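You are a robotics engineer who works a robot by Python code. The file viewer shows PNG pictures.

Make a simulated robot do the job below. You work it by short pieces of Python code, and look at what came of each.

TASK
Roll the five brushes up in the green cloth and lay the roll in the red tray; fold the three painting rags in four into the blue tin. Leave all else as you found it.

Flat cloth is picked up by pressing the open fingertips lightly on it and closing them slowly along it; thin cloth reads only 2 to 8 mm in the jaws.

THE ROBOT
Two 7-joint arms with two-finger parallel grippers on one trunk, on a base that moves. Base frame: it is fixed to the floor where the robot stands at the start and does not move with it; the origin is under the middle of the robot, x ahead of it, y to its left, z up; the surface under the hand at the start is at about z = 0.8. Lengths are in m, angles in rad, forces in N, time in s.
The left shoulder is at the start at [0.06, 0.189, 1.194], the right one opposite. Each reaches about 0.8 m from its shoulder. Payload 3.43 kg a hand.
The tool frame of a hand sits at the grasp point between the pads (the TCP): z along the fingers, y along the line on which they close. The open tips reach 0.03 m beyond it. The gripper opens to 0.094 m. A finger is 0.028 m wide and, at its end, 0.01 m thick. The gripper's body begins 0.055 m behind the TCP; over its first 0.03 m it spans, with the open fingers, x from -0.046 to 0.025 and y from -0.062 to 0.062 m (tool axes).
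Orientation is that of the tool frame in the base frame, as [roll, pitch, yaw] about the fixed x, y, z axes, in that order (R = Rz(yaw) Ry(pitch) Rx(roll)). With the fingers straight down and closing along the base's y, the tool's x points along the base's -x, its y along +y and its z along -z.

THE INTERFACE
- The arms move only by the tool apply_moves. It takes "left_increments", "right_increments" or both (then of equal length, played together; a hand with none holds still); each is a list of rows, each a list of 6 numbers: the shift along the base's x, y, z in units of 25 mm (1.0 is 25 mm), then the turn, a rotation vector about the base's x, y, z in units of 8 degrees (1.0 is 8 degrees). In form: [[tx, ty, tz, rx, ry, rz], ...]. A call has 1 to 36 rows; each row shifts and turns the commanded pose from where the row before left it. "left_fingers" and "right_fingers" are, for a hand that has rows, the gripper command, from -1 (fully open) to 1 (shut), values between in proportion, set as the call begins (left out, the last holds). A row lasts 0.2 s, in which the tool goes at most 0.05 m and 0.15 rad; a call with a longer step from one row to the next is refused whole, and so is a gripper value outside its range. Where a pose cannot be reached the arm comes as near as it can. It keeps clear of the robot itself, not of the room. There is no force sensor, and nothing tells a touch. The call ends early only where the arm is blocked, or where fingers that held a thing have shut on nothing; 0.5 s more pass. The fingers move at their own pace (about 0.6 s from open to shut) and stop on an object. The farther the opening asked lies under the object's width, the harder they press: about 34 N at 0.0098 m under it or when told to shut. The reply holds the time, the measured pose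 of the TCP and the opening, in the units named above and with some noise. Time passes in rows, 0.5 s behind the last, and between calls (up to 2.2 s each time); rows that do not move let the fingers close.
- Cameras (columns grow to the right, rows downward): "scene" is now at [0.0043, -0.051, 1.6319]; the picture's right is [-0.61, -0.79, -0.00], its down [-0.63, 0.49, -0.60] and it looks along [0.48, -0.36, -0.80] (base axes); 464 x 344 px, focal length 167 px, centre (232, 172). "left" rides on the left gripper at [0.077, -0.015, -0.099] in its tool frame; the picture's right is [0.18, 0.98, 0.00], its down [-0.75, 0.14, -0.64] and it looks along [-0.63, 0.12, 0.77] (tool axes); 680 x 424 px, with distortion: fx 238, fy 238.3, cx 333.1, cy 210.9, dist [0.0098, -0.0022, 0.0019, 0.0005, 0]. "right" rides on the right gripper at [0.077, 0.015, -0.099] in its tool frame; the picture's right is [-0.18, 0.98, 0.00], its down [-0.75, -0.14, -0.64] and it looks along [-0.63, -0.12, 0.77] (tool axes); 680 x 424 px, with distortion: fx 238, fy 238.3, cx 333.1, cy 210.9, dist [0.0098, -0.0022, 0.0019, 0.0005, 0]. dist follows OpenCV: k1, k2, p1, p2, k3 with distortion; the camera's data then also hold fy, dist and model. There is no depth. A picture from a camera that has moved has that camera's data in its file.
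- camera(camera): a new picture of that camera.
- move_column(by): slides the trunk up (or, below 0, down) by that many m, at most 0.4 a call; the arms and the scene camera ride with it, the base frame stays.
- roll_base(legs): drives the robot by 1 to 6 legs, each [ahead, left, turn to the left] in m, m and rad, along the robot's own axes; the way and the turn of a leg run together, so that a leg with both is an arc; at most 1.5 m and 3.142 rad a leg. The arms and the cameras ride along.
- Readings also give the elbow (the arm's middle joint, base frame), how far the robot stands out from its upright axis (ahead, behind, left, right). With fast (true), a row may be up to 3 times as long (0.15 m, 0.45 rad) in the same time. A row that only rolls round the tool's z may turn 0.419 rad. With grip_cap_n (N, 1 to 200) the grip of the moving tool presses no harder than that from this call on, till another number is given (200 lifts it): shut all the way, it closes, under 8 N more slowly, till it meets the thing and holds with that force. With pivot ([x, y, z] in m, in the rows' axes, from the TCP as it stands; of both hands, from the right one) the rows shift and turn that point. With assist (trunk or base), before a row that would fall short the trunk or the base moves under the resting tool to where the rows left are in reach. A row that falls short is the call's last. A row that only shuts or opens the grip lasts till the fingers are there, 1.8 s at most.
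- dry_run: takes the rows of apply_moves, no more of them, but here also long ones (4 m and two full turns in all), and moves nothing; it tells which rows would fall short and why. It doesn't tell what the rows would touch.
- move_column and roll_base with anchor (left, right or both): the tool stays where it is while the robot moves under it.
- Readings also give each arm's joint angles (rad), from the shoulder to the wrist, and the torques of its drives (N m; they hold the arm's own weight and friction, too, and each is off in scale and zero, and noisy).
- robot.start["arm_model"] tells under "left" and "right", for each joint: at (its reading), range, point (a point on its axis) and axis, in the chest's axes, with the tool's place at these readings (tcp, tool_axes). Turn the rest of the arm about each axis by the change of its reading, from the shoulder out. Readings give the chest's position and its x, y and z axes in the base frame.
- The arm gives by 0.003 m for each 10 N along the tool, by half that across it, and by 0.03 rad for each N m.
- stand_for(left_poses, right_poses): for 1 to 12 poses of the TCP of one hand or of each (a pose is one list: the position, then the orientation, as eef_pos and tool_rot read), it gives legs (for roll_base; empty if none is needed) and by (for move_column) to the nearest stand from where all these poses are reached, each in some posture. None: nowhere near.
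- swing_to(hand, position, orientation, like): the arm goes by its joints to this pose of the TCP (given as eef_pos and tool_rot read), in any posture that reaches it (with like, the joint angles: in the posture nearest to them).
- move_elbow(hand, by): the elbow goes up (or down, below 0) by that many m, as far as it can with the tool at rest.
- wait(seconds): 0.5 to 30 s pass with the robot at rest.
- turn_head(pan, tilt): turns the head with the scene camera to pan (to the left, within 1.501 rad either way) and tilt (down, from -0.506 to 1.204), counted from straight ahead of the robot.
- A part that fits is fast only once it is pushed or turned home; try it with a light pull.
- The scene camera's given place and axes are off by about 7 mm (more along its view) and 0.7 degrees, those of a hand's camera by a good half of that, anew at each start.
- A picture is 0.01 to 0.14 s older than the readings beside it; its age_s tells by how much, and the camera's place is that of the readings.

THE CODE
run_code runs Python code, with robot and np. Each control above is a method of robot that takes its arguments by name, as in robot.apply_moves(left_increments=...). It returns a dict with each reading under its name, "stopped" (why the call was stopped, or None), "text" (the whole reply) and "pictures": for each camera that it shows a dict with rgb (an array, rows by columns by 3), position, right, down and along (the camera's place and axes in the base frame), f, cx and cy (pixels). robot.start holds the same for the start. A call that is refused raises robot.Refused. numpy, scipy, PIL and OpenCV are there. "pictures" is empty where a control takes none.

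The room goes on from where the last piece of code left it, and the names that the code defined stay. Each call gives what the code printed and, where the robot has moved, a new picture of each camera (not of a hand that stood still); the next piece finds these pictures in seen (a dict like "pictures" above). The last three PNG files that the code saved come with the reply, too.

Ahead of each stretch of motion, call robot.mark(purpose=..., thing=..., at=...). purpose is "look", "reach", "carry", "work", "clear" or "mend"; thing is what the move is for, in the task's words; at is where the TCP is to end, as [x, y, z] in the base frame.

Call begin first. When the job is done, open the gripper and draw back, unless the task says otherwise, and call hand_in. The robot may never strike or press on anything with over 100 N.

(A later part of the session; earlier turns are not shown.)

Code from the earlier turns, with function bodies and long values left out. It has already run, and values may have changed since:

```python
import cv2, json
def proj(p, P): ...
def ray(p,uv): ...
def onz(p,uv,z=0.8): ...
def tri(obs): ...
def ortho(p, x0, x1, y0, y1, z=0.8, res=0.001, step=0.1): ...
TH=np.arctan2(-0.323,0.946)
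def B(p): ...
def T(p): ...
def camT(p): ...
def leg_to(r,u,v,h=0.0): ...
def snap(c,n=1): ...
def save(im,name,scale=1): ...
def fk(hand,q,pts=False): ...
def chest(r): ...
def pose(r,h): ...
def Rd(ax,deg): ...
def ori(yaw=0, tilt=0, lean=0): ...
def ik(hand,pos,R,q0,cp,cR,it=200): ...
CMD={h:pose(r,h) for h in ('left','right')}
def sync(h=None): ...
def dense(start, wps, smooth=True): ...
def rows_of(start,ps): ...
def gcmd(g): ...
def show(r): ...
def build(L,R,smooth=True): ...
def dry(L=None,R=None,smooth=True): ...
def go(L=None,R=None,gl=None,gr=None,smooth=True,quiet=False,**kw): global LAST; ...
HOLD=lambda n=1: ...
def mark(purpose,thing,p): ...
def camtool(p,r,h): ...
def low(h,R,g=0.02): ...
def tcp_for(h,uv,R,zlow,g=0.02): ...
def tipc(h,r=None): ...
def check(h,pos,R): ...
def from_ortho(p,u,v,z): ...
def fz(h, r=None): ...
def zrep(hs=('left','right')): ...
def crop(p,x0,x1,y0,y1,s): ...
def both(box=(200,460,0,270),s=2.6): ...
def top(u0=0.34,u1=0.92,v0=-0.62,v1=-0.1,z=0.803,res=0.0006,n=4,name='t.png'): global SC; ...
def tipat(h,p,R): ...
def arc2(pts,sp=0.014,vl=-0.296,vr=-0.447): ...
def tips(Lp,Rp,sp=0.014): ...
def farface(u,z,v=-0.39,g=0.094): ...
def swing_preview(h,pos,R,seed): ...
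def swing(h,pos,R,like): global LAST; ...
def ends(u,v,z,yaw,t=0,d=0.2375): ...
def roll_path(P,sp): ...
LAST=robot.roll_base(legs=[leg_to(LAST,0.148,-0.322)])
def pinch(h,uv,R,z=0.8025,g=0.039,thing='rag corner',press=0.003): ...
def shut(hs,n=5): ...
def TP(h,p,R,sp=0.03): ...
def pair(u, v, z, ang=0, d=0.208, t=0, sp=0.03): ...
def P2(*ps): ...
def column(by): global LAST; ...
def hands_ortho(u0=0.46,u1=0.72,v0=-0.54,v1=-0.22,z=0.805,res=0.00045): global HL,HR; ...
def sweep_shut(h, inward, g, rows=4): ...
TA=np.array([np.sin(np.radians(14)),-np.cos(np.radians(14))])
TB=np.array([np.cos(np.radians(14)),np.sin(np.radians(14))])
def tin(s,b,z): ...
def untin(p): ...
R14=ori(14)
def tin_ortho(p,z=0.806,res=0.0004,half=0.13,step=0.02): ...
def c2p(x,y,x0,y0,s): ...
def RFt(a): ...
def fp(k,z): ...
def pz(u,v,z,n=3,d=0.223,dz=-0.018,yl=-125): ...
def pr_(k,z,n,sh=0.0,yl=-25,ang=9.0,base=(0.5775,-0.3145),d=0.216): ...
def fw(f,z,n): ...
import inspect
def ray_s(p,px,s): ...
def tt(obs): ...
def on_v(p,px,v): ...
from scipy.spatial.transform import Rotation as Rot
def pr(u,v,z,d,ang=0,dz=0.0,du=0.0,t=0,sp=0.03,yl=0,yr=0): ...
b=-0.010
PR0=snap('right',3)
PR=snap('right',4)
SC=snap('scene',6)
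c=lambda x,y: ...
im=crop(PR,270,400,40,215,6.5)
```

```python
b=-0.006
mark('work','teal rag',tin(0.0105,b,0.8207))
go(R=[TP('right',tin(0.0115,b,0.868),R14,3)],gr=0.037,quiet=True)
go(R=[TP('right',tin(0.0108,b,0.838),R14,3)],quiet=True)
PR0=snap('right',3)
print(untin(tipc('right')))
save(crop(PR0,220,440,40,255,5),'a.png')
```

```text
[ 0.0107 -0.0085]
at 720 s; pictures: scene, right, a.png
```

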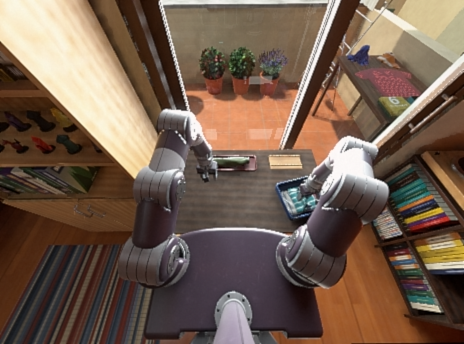

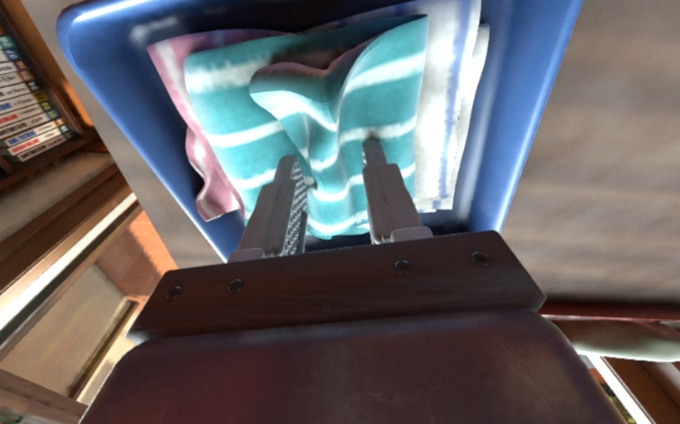

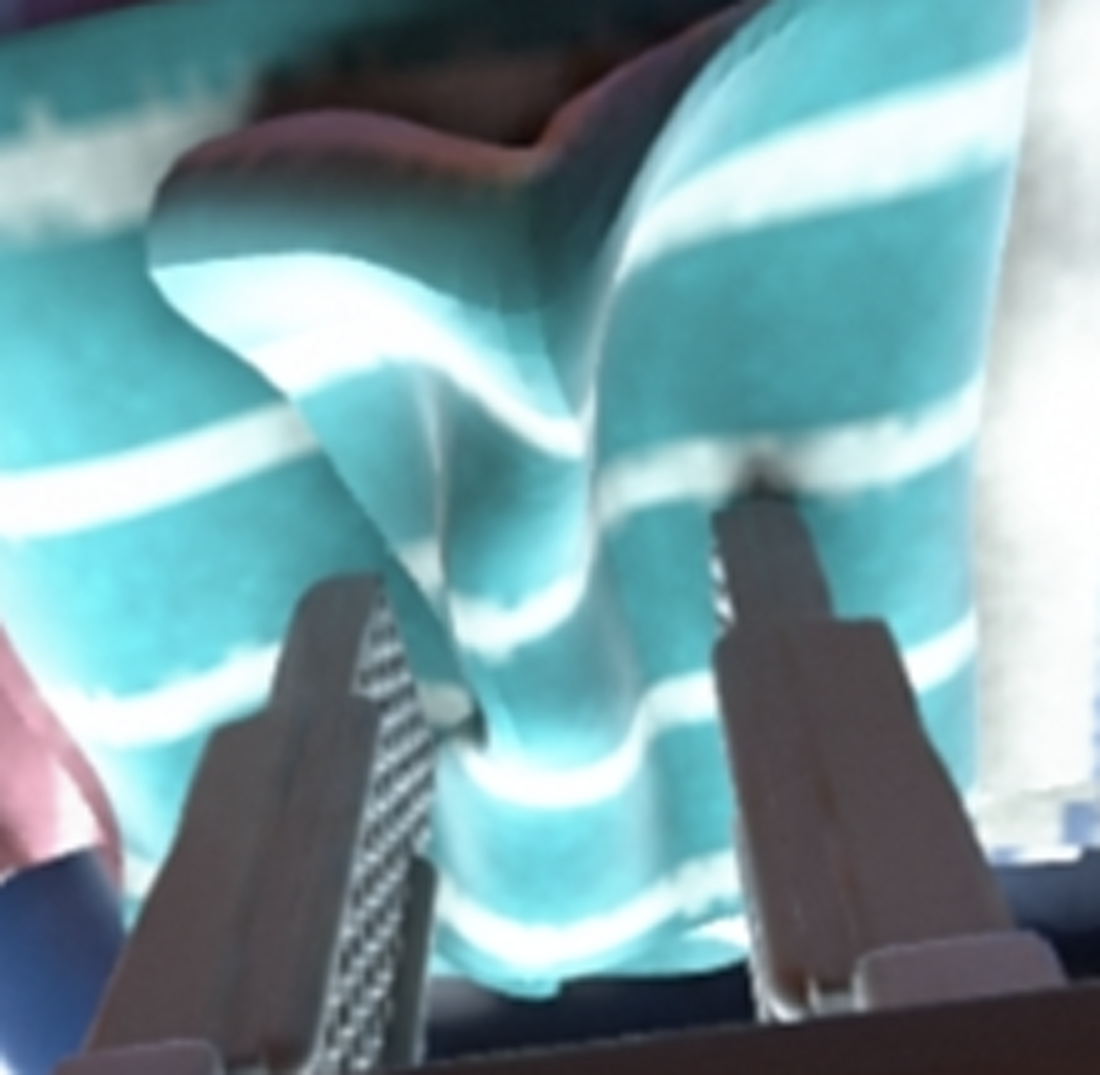

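```python
go(R=[TP('right',tin(0.0068,b,0.833),R14,1),TP('right',tin(0.0068,b,0.8208),R14,2)],quiet=True); zrep(['right'])
PR0=snap('right',3)
go(R=HOLD(1),gr=0.052)
PR=snap('right',3)
save(np.hstack([crop(PR0,180,460,10,255,3.3),crop(PR,180,460,10,255,3.3)]),'a.png')
```

```text
right low cmd 0.8208 meas 0.8214 (array([-0.38, -0.26, -0.1 ]), array([-13.07,  -7.16,  -1.68]))
t=726.8 stop=None
 left p=[ 0.6233 -0.2018  0.9218] err=[-2.1 -0.6  0.8] rot_err=0.008 gap=0.0554 q=[-0.15  1.04  0.09  1.67  0.    0.35  0.07]
 right p=[ 0.5343 -0.7053  0.85  ] err=[-1.9 -1.   0.9] rot_err=0.005 gap=0.0522 q=[ 0.53  0.86  0.82  1.21 -0.01  0.26 -0.76]
at 727 s; pictures: scene, right, a.png
```

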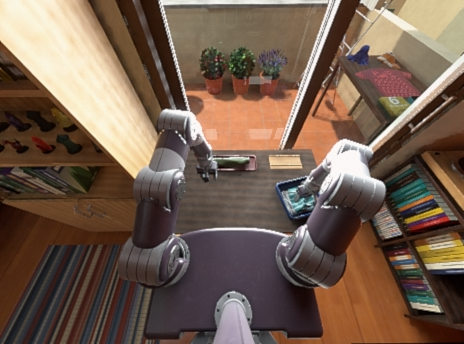

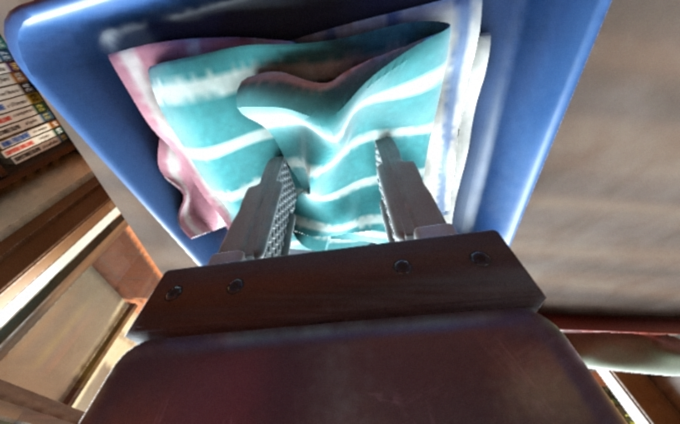

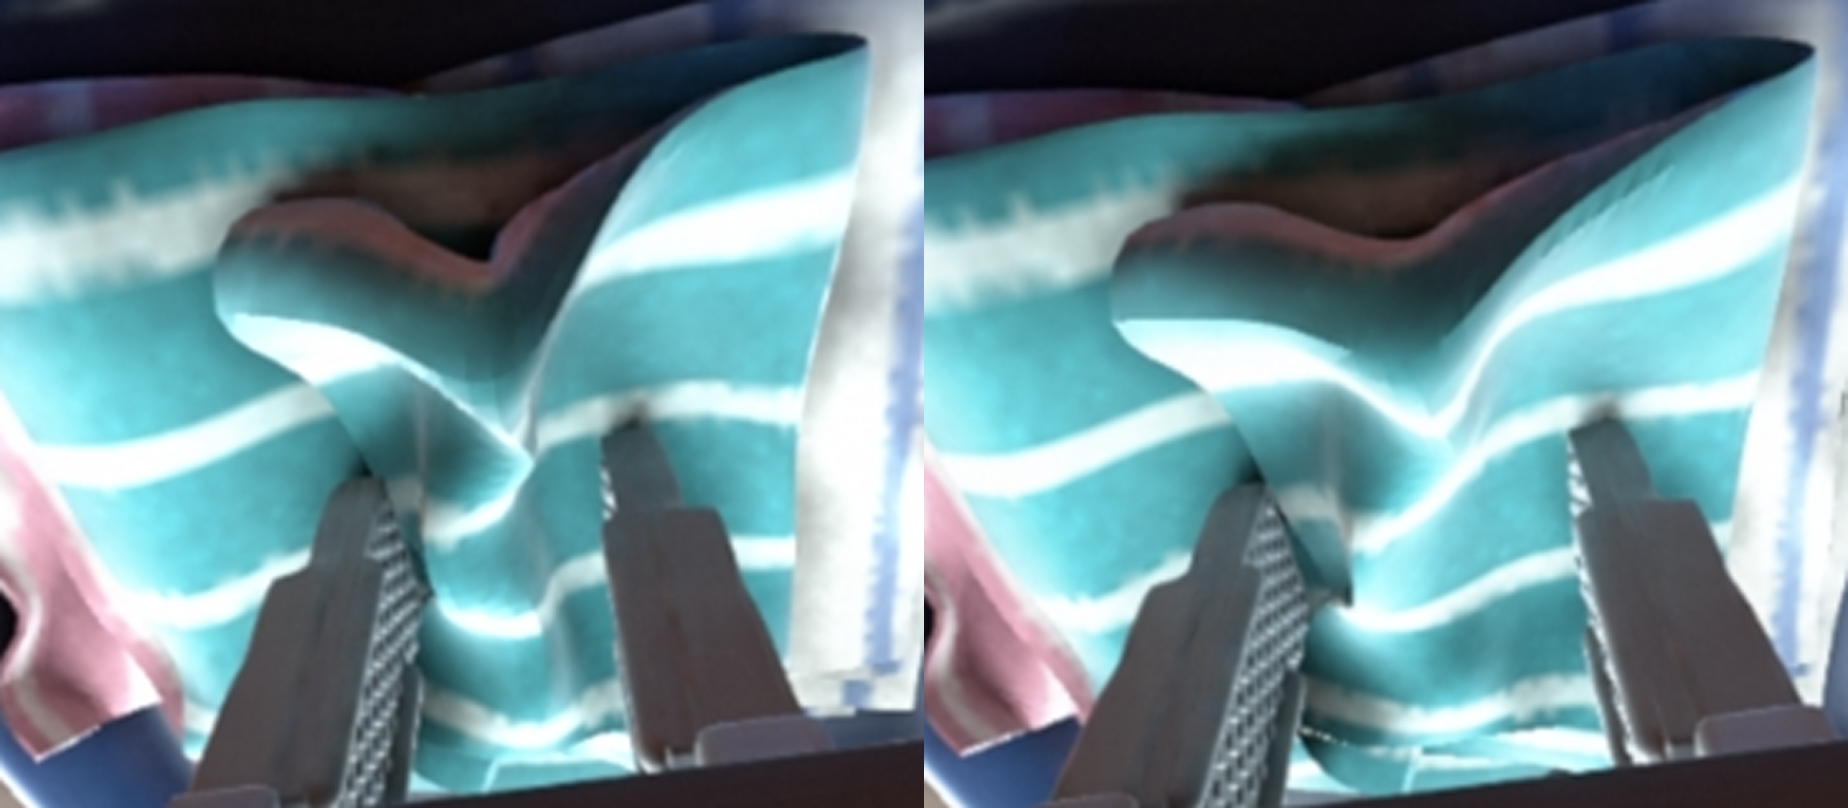

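```python
go(R=[TP('right',tin(0.015,b,0.821),R14,2)],gr=0.07)
PR=snap('right',3)
save(np.hstack([tin_ortho(PR,0.828),cv2.resize(crop(PR,100,500,0,260,2.5),(1000,650))]),'a.png')
```

```text
t=727.6 stop=None
 left p=[ 0.6234 -0.2019  0.9218] err=[-2.  -0.7  0.8] rot_err=0.008 gap=0.0554 q=[-0.15  1.04  0.09  1.67  0.    0.34  0.07]
 right p=[ 0.5362 -0.7135  0.8491] err=[-1.9 -1.2 -0.2] rot_err=0.006 gap=0.0702 q=[ 0.54  0.87  0.8   1.19 -0.01  0.28 -0.78]
at 728 s; pictures: scene, right, a.png
```

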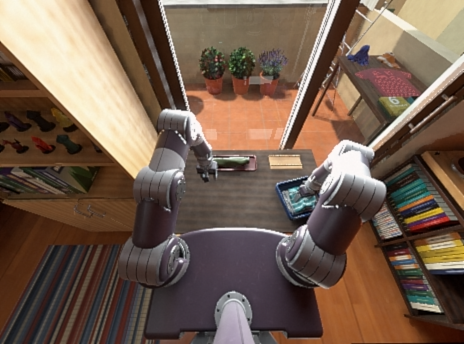

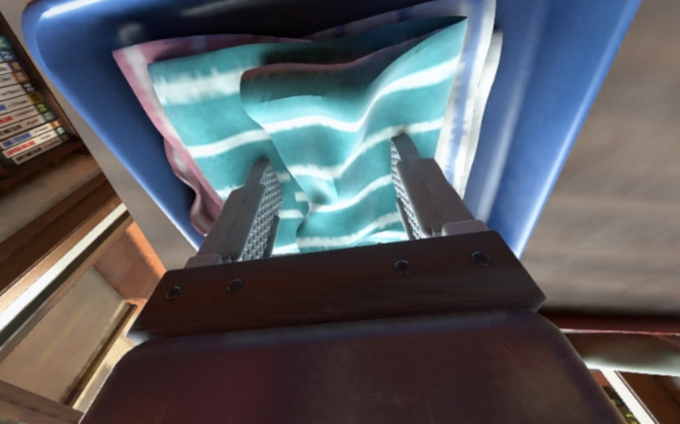

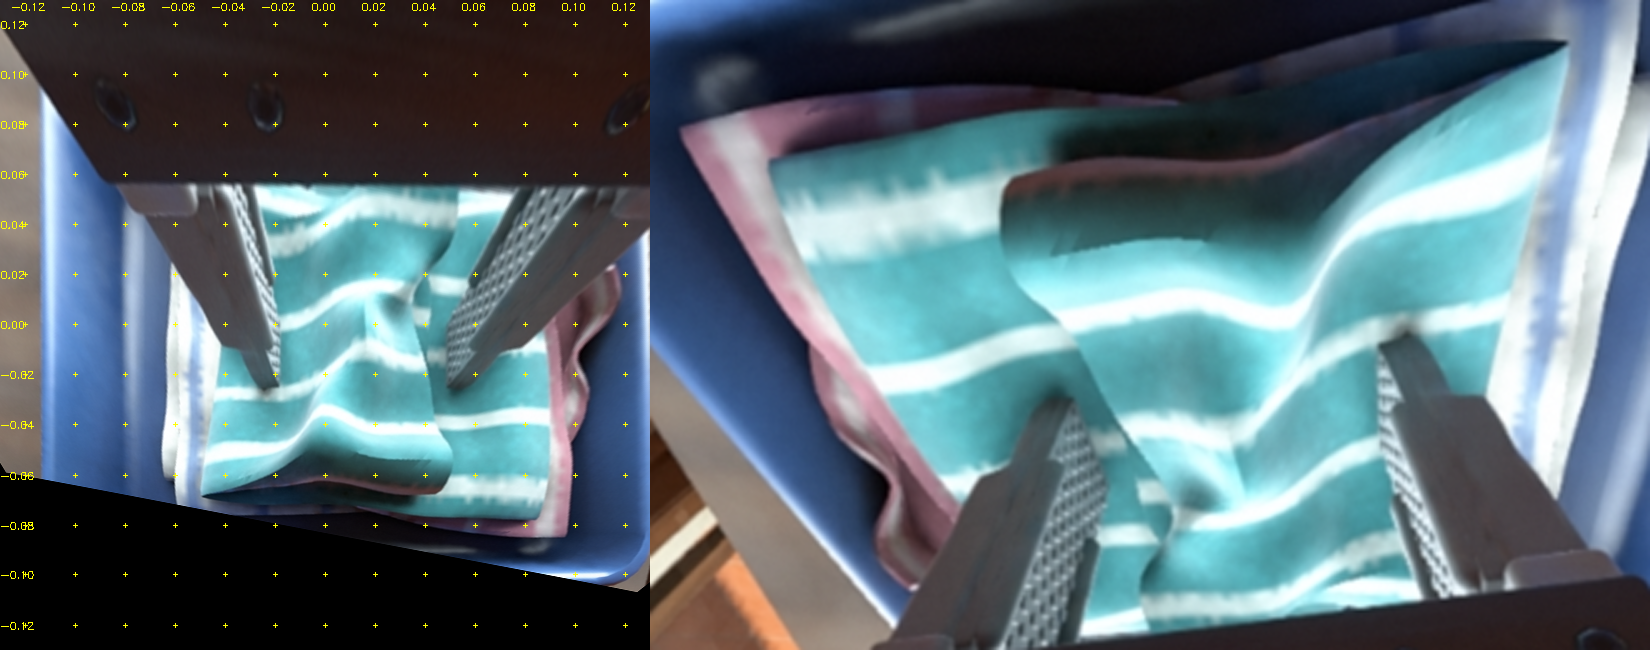

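```python
mark('mend','teal rag',tin(0.028,-0.01,0.855))
go(R=[TP('right',tin(0.004,b,0.821),R14,2),TP('right',tin(0.004,b,0.848),R14,3)],quiet=True,smooth=False)
PR0=snap('right',3)
go(R=[TP('right',tin(0.016,-0.008,0.858),R14,2),TP('right',tin(0.028,-0.01,0.856),R14,2)],gr=0.038)
PR=snap('right',4)
save(np.hstack([crop(PR0,170,450,10,255,3.3),crop(PR,200,480,10,255,3.3)]),'a.png'); save(np.hstack([tin_ortho(PR0,0.832),tin_ortho(PR,0.832)]),'b.png')
```

```text
t=730.5 stop=None
 left p=[ 0.6234 -0.2021  0.9217] err=[-2.  -0.9  0.7] rot_err=0.008 gap=0.0554 q=[-0.15  1.04  0.09  1.67  0.    0.34  0.07]
 right p=[ 0.5353 -0.727   0.8842] err=[-2.  -1.1 -0.1] rot_err=0.003 gap=0.0382 q=[ 0.58  0.77  0.79  1.25  0.01  0.32 -0.83]
at 730 s; pictures: scene, right, a.png, b.png
```

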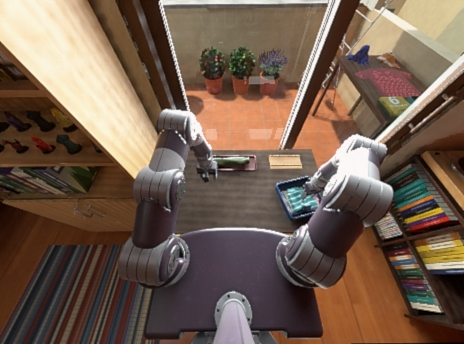

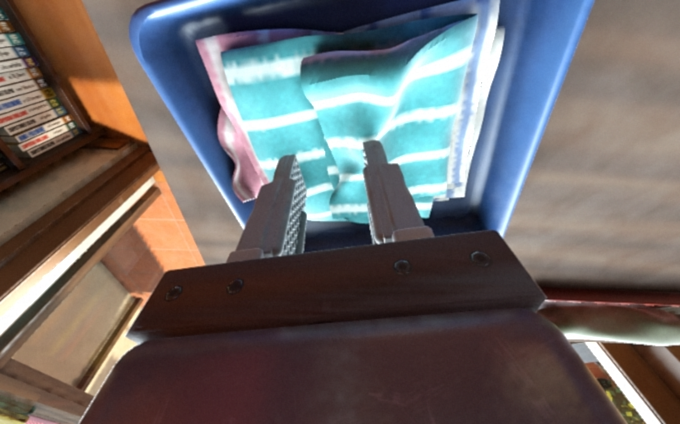

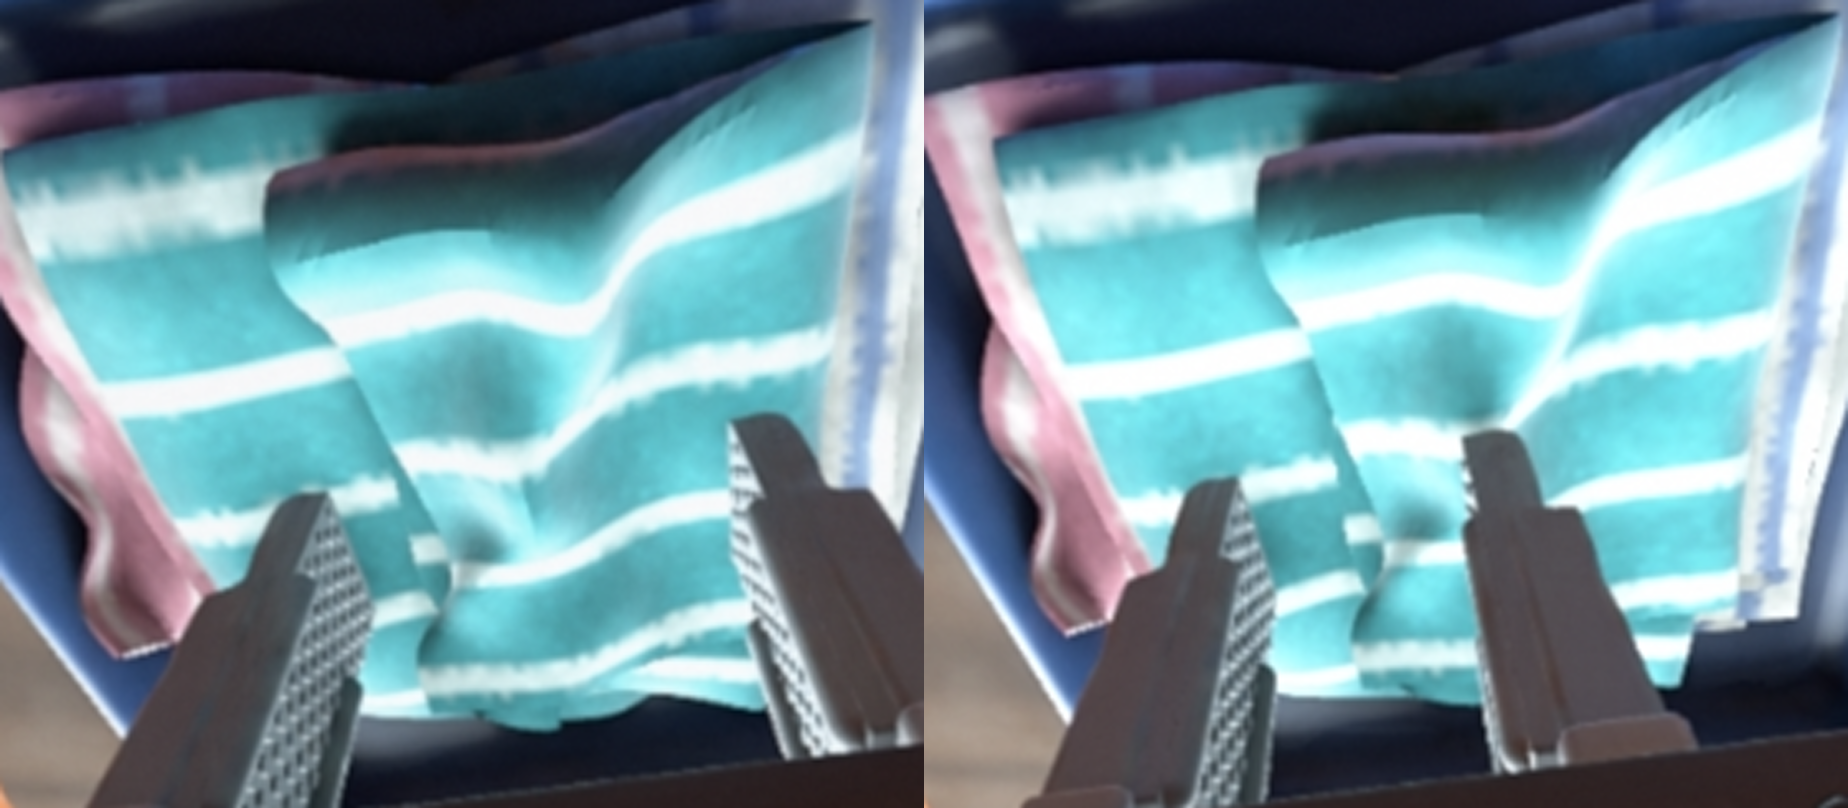

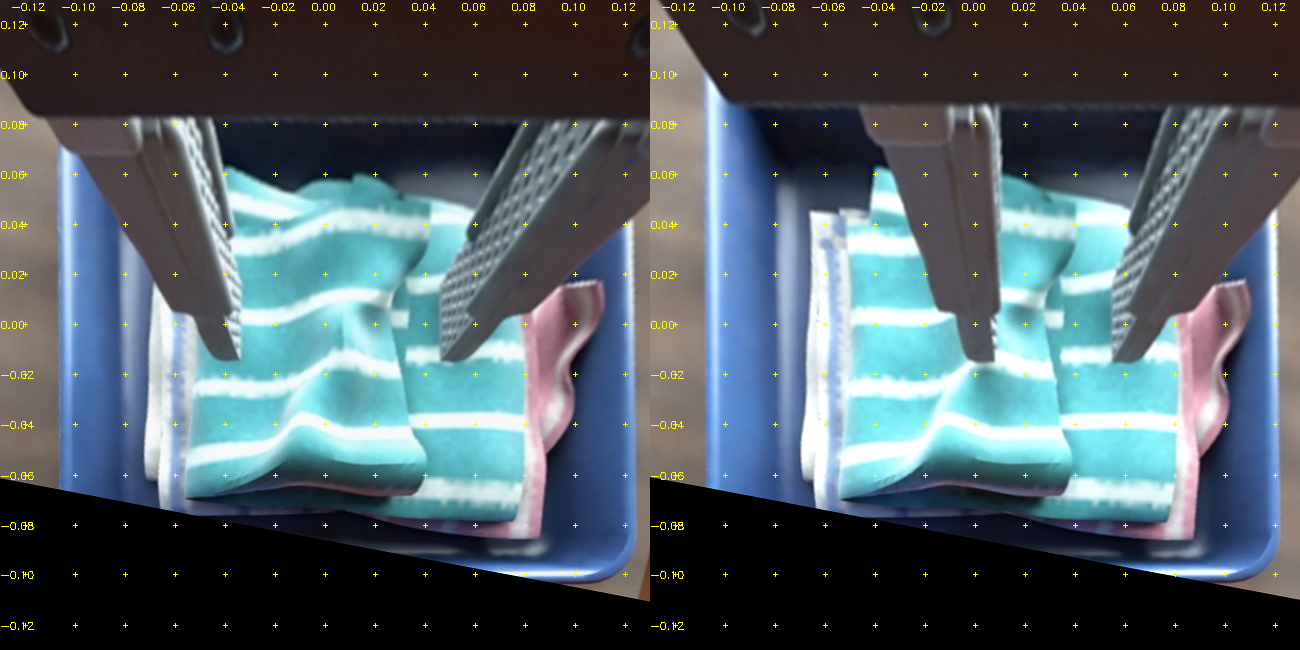

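```python
TB3=np.r_[TB,0]; TA3=np.r_[TA,0]
Rk=Rot.from_rotvec(-TB3*np.radians(8)).as_matrix()
print((Rk@np.array([0,0,-1.]))@TA3,(Rk@TA3)[2])
RT=Rk@R14
mark('mend','teal rag',tin(0.028,-0.011,0.826))
go(R=[TP('right',tin(0.028,-0.011,0.842),RT,2),TP('right',tin(0.028,-0.011,0.8255),RT,2)]); zrep(['right'])
PR=snap('right',4)
save(crop(PR,220,440,40,255,5),'a.png')
```

```text
0.13917310096006547 0.13917310096006544
t=731.7 stop=None
 left p=[-0.4141 -0.6311 -0.8422] err=[-1039.5  -429.9 -1763.2] rot_err=3.098 gap=0.0554 q=[-0.15  1.04  0.09  1.67  0.    0.35  0.07]
 right p=[-0.0574 -1.012  -0.7812] err=[ -592.8  -289.7 -1634.8] rot_err=3.099 gap=0.0382 q=[ 0.6   0.73  0.74  1.26  0.16  0.52 -1.  ]
right low cmd 0.8230 meas -0.7599 (array([-0.38, -0.28, -0.12]), array([-12.71,  -8.75,  -3.06]))
at 732 s; pictures: scene, right, a.png
```

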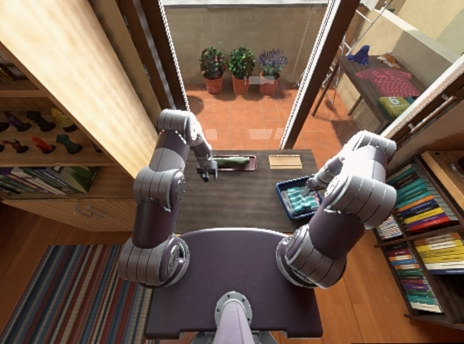

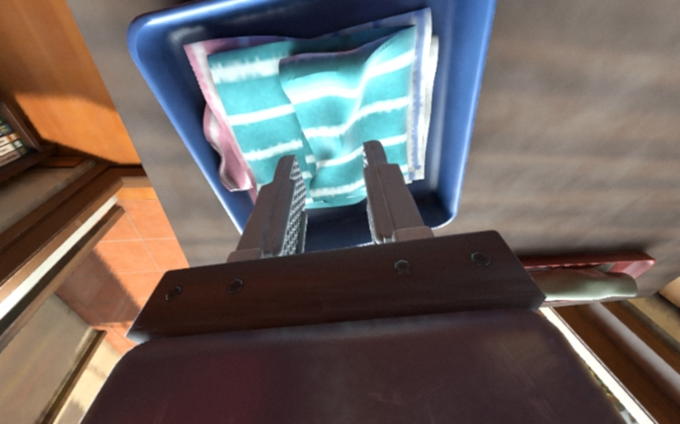

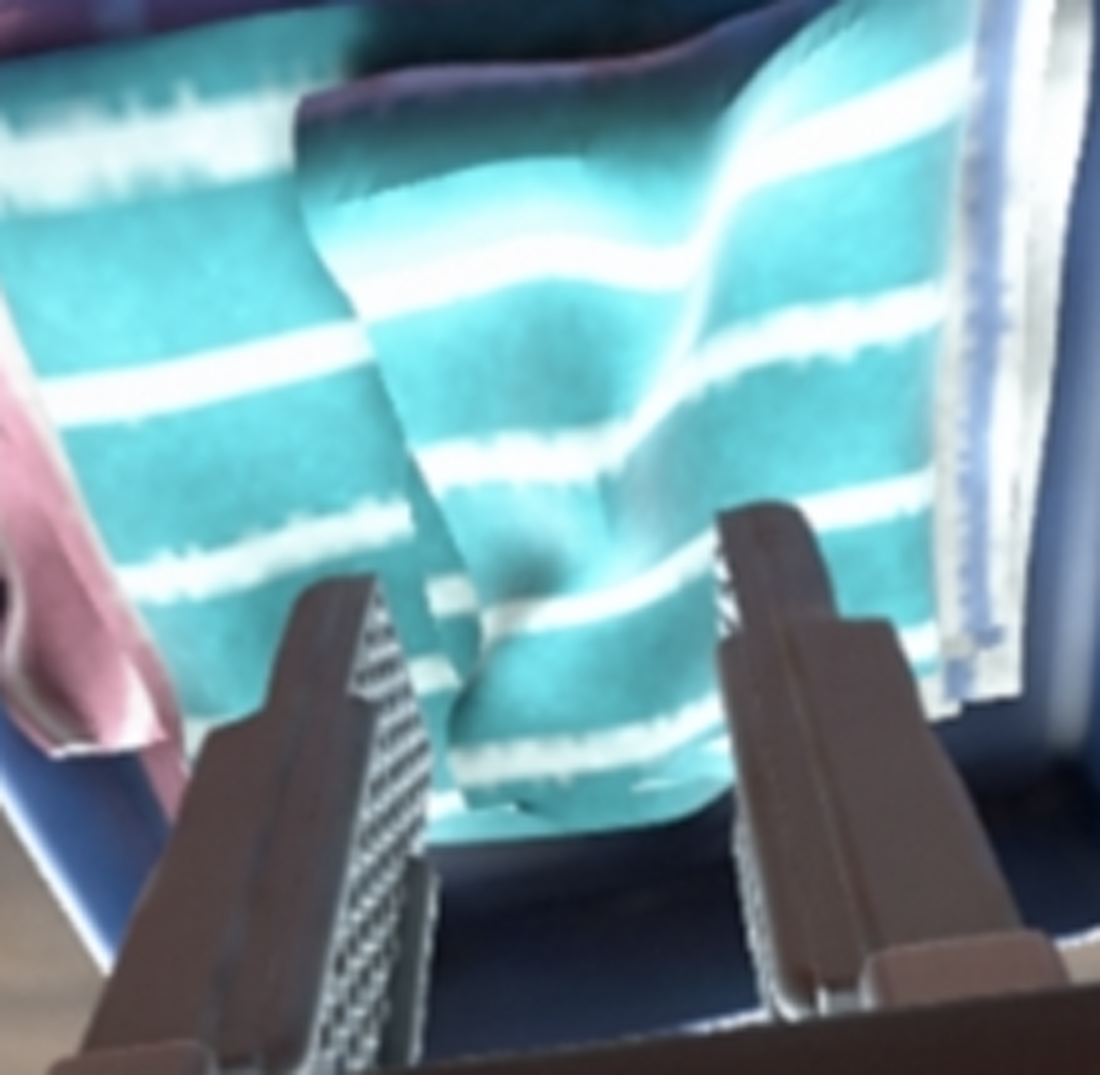

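```python
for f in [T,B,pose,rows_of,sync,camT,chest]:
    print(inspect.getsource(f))
import types
used=set()
for k,v in list(globals().items()):
    if isinstance(v,types.FunctionType) and v.__globals__ is globals():
        def names(co):
            s=set(co.co_names)
            for cc in co.co_consts:
                if isinstance(cc,types.CodeType): s|=names(cc)
            return s
        used|={n for n in names(v.__code__) if n in globals() and not isinstance(globals()[n],(types.FunctionType,types.ModuleType))}
print(sorted(used))
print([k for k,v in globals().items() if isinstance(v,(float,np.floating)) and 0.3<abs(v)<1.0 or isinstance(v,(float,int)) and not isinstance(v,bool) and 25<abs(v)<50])
print({k:LAST[k] for k in LAST if k not in ('pictures','text')})
```

```text
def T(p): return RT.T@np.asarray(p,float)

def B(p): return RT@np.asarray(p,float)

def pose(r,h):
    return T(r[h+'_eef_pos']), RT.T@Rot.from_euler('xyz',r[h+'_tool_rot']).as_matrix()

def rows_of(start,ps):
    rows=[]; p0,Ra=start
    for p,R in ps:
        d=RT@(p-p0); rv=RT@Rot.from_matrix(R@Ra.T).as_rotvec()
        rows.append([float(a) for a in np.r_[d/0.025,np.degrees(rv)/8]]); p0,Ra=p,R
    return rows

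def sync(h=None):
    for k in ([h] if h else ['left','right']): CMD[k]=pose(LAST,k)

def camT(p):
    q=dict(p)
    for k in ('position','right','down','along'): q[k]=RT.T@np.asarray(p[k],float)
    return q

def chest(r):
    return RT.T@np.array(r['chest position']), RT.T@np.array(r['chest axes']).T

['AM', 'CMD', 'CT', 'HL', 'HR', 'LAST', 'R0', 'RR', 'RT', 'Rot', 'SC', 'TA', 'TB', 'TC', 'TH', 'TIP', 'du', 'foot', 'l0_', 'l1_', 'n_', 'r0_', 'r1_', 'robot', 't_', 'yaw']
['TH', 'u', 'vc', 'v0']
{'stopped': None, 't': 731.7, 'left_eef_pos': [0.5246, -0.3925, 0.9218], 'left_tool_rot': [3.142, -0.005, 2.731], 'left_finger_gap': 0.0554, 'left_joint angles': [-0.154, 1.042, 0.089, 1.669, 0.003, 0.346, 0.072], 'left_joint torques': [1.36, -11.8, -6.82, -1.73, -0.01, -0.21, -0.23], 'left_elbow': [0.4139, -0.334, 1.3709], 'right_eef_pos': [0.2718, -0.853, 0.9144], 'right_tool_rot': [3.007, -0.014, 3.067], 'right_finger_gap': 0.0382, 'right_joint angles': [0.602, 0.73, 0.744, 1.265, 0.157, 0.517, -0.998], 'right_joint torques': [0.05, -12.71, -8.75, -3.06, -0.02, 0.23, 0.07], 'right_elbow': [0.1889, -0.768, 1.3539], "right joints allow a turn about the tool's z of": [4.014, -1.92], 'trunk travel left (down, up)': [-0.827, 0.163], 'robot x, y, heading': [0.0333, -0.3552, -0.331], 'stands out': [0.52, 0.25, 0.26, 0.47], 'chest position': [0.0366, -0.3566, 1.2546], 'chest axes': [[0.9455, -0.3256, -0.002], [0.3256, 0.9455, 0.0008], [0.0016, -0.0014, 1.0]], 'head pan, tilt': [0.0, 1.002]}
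at 732 s; pictures: none, as the robot has not moved
```

```python
RTILT=RT.copy()
print(TH)
th=TH if abs(TH)<3.2 else np.radians(TH)
RT=Rot.from_euler('z',th).as_matrix()
print(pose(LAST,'left')[0],CMD['left'][0])
pm,Rm_=pose(LAST,'right'); print(pm,untin(tipc('right')),tipc('right')[2])
print(np.round(Rm_,3)); print(np.round(RTILT,3))
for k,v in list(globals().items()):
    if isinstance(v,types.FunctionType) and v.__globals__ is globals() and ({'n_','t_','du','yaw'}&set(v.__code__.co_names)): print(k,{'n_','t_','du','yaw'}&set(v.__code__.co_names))
```

```text
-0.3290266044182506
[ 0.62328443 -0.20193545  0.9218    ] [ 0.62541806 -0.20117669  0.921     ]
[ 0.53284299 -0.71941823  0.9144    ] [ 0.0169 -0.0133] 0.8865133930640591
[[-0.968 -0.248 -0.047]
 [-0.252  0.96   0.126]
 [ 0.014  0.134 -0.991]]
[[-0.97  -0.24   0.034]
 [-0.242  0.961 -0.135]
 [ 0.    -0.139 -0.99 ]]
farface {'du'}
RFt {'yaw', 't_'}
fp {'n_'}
at 732 s; pictures: none, as the robot has not moved
```

```python
ps=tipat('right',tin(0.028,-0.01,0.856),R14); pe,Re_=CMD['right']
M_=RT.T@RTILT
pc_=ps+M_@(pe-ps); Rc_=Rot.from_rotvec(M_@Rot.from_matrix(Re_@R14.T).as_rotvec()).as_matrix()@R14
print(pc_,pm-pc_,Rot.from_matrix(Rc_@Rm_.T).magnitude())
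CMD['right']=(pc_,Rc_)
mark('mend','teal rag',tin(0.028,-0.011,0.826))
go(R=[TP('right',tin(0.028,-0.011,0.85),RTILT,4),TP('right',tin(0.028,-0.011,0.8255),RTILT,3)]); zrep(['right'])
PR=snap('right',4)
save(crop(PR,220,440,40,255,5),'a.png')
```

```text
[ 0.53473218 -0.71827246  0.91419423] [-0.00188919 -0.00114577  0.00020577] 0.006801955952686078
t=733.5 stop=None
 left p=[ 0.6234 -0.202   0.9217] err=[-2.  -0.8  0.7] rot_err=0.008 gap=0.0554 q=[-0.15  1.04  0.09  1.67  0.    0.34  0.07]
 right p=[ 0.5332 -0.7231  0.8534] err=[-2.2 -0.8 -0.2] rot_err=0.004 gap=0.0382 q=[ 0.52  0.75  1.    1.12 -0.52  0.21 -0.26]
right low cmd 0.8230 meas 0.8228 (array([-0.39, -0.28, -0.13]), array([-12.68,  -7.45,  -1.95]))
at 734 s; pictures: scene, right, a.png
```

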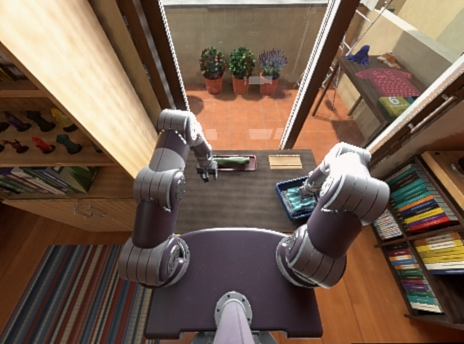

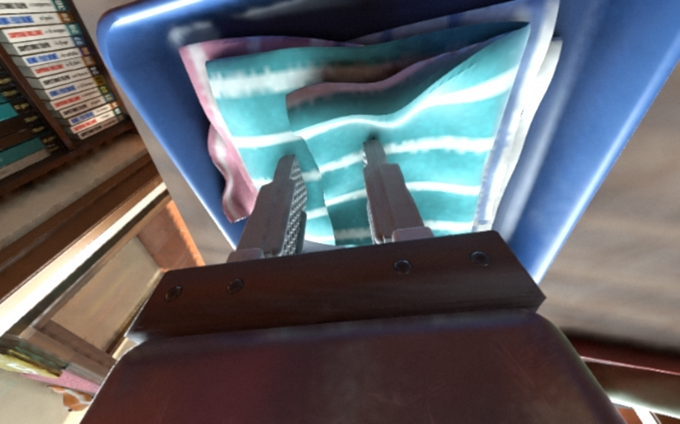

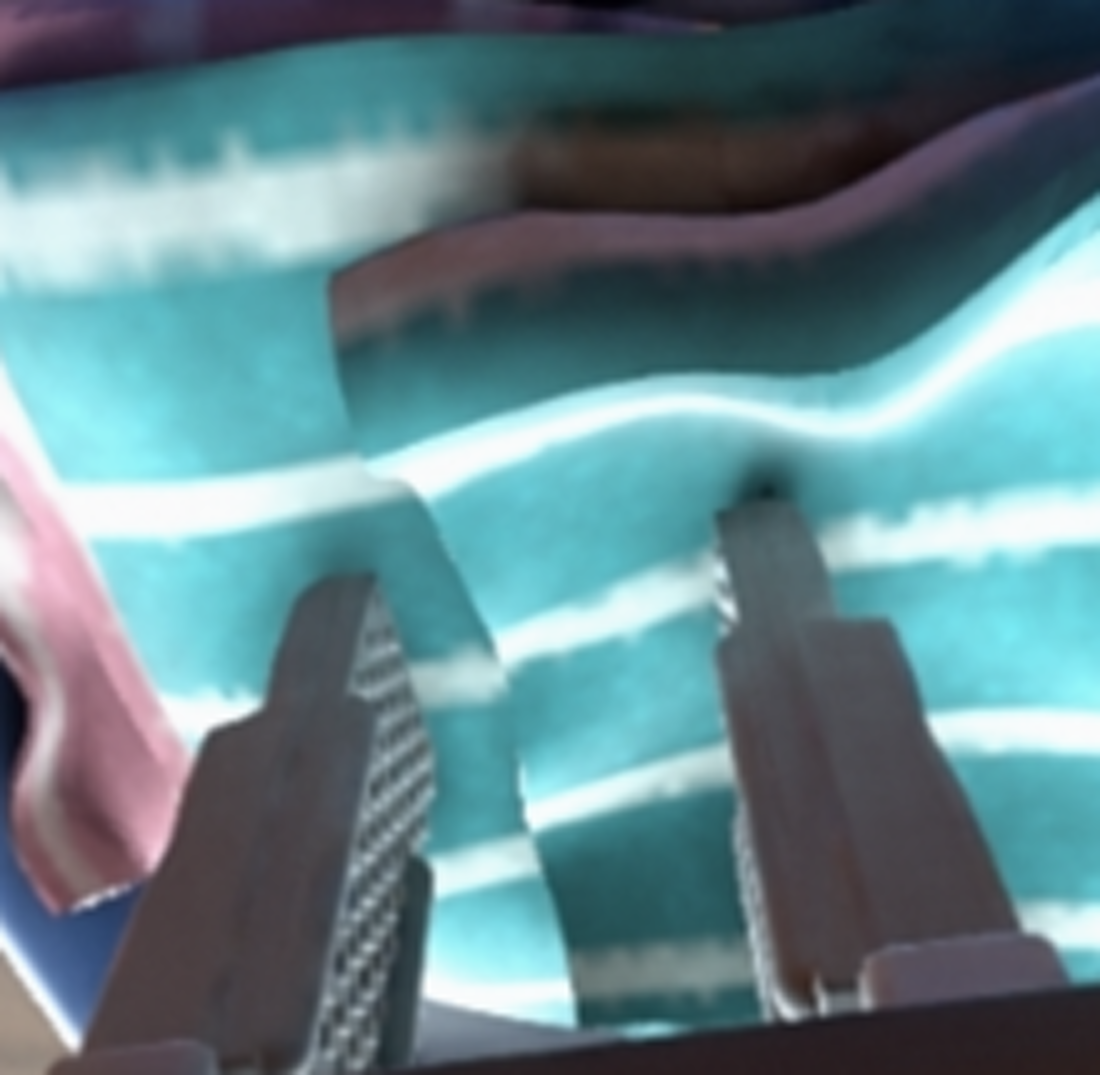

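```python
go(R=[TP('right',tin(0.021,-0.011,0.8252),RTILT,6)]+HOLD(2),gr=0.0,grip_cap_n=7.5,smooth=False,quiet=True); print(LAST['right_finger_gap'])
PR0=snap('right',3)
go(R=HOLD(2),gr=0.0,grip_cap_n=25,quiet=True); print(LAST['right_finger_gap'])
if LAST['right_finger_gap']>0.001:
    mark('mend','teal rag',tin(0.035,-0.011,0.85))
    go(R=[TP('right',tin(0.024,-0.011,0.838),RTILT,2),TP('right',tin(0.036,-0.011,0.852),R14,3)])
PR=snap('right',4)
save(np.hstack([crop(PR0,190,470,10,255,3.3),crop(PR,190,470,10,255,3.3)]),'a.png')
```

```text
0.0068
0.0022
t=738.4 stop=None
 left p=[ 0.6233 -0.2023  0.9218] err=[-2.1 -1.1  0.8] rot_err=0.008 gap=0.0554 q=[-0.15  1.03  0.11  1.66  0.    0.35  0.07]
 right p=[ 0.5367 -0.7351  0.8805] err=[-1.6 -1.2  0.2] rot_err=0.004 gap=0.0022 q=[ 0.59  0.86  0.65  1.33 -0.01  0.3  -0.83]
at 738 s; pictures: scene, right, a.png
```

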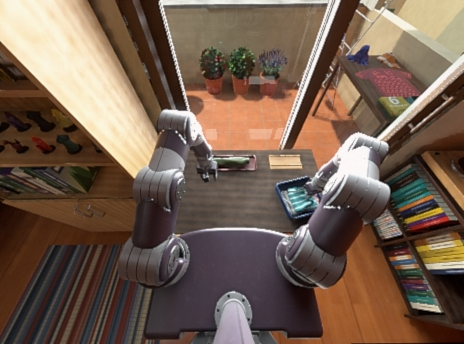

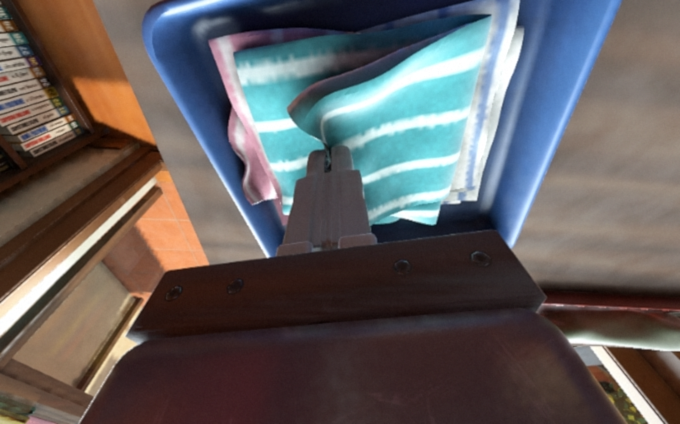

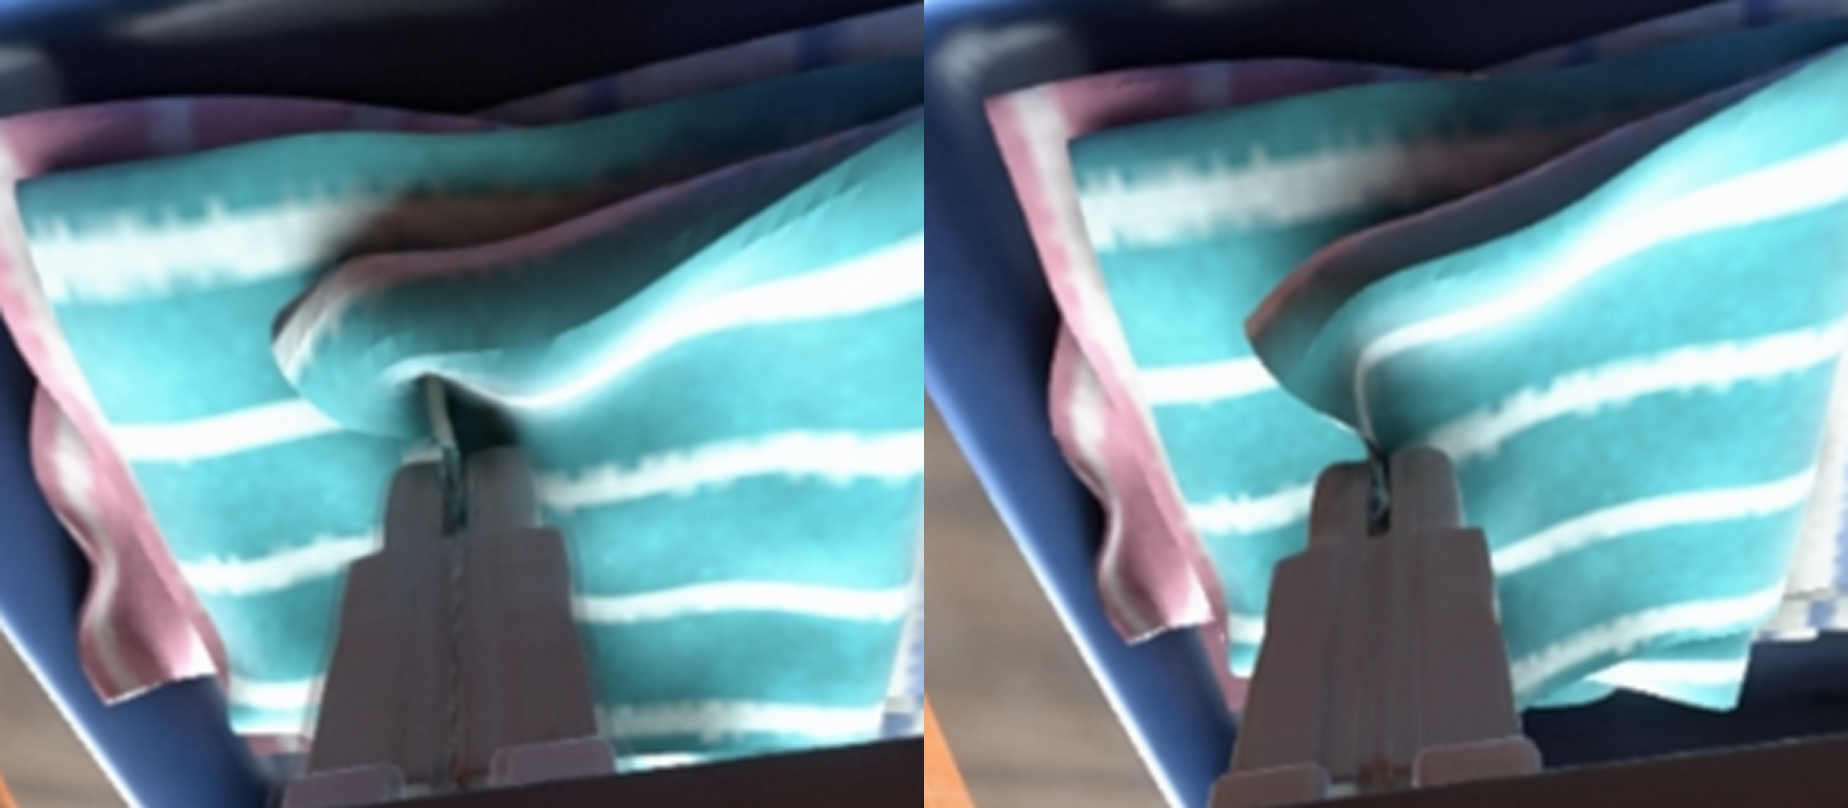

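```python
mark('mend','teal rag',tin(0.061,-0.015,0.836))
go(R=[TP('right',tin(0.05,-0.016,0.852),R14,2),TP('right',tin(0.061,-0.018,0.843),R14,2),TP('right',tin(0.061,-0.015,0.836),R14,2)])
PR=snap('right',4)
save(np.hstack([tin_ortho(PR,0.83),cv2.resize(crop(PR,160,560,0,260,2.5),(1000,650))]),'a.png')
SC=snap('scene',6); save(crop(SC,265,335,165,235,13),'t.png')
```

```text
t=740.1 stop=None
 left p=[ 0.6234 -0.2021  0.9217] err=[-2.  -0.9  0.7] rot_err=0.008 gap=0.0554 q=[-0.15  1.03  0.11  1.66  0.    0.35  0.07]
 right p=[ 0.539  -0.7604  0.8642] err=[-1.5 -1.3 -0.1] rot_err=0.004 gap=0.0022 q=[ 0.64  0.95  0.61  1.24 -0.01  0.34 -0.87]
at 740 s; pictures: scene, right, a.png, t.png
```

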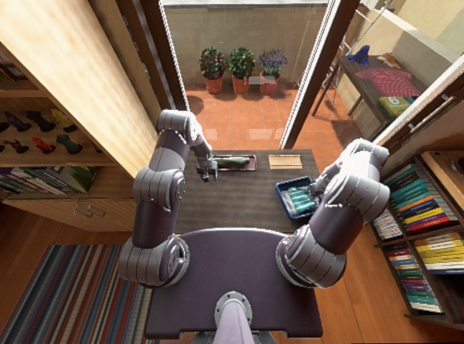

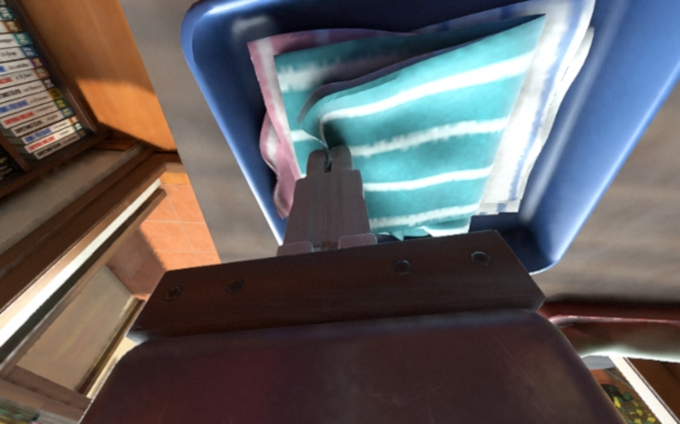

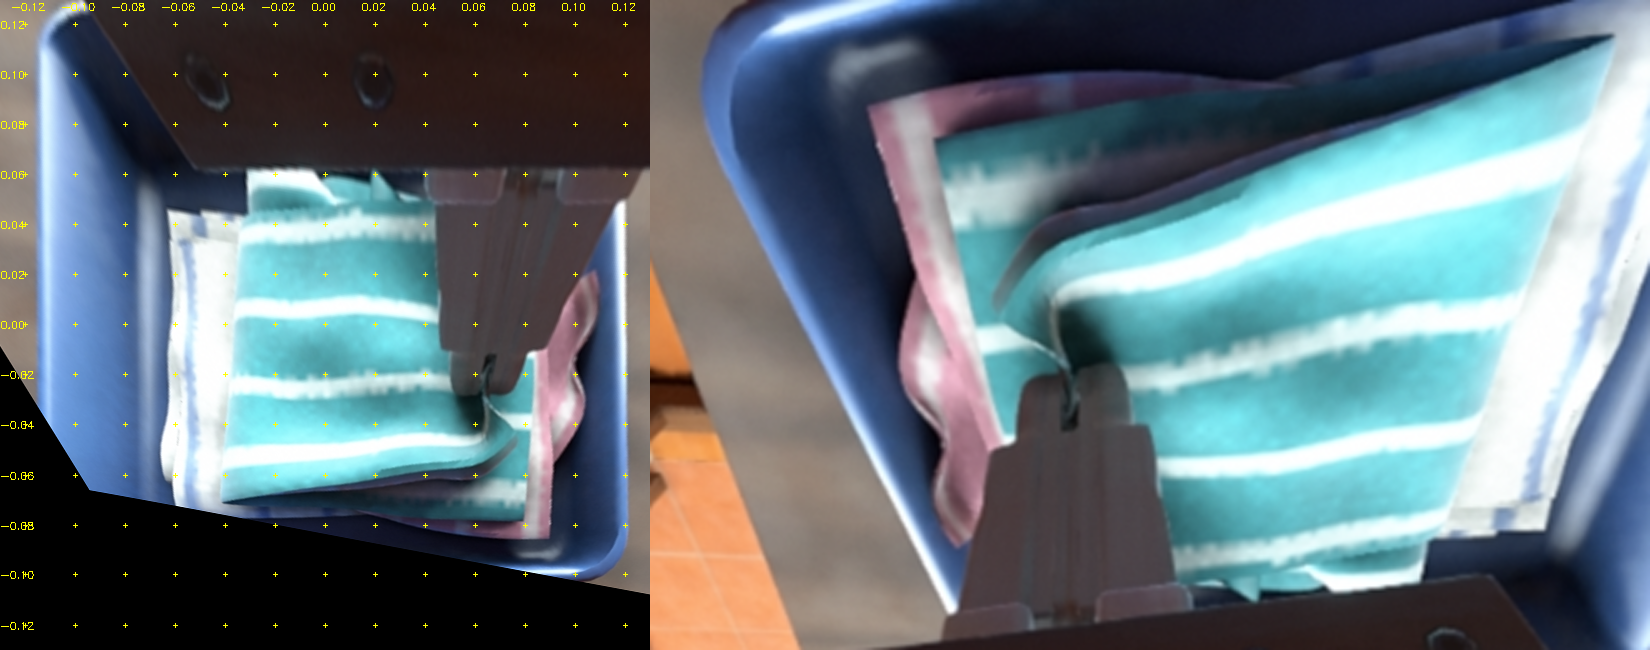

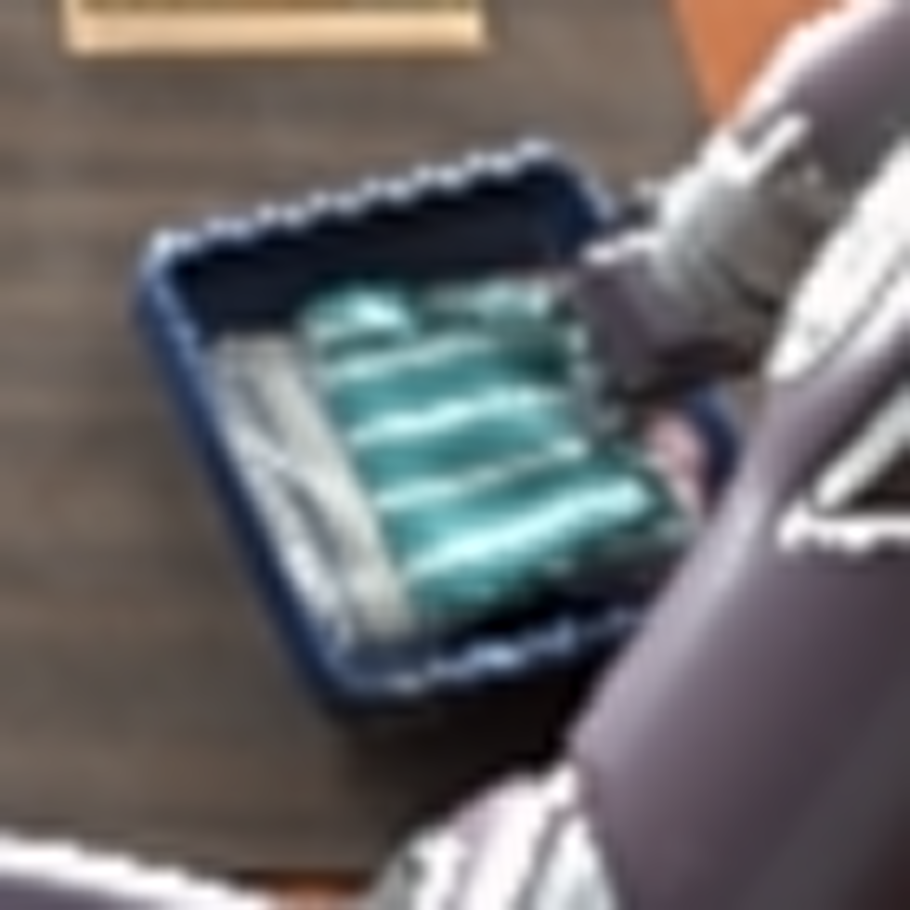

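```python
mark('clear','teal rag',tin(0.03,-0.02,0.915))
go(R=[TP('right',tin(0.062,-0.02,0.834),R14,1)],quiet=True)
go(R=HOLD(2),gr=0.03,quiet=True,grip_cap_n=200)
go(R=[TP('right',tin(0.06,-0.02,0.865),R14,3),TP('right',tin(0.03,-0.02,0.915),R14,3)])
PR0=snap('right',5)
save(np.hstack([tin_ortho(PR0,0.83),cv2.resize(crop(PR0,180,500,0,240,2.5),(867,650))]),'a.png')
SC=snap('scene',6); save(crop(SC,265,335,165,235,13),'t.png')
```

```text
t=743.2 stop=None
 left p=[ 0.6234 -0.2019  0.9217] err=[-2.  -0.7  0.7] rot_err=0.008 gap=0.0554 q=[-0.15  1.03  0.11  1.66  0.    0.35  0.07]
 right p=[ 0.5259 -0.7307  0.9432] err=[-2.2 -0.4 -0.1] rot_err=0.004 gap=0.0302 q=[ 0.59  0.64  0.65  1.49 -0.01  0.35 -0.83]
at 743 s; pictures: scene, right, a.png, t.png
```

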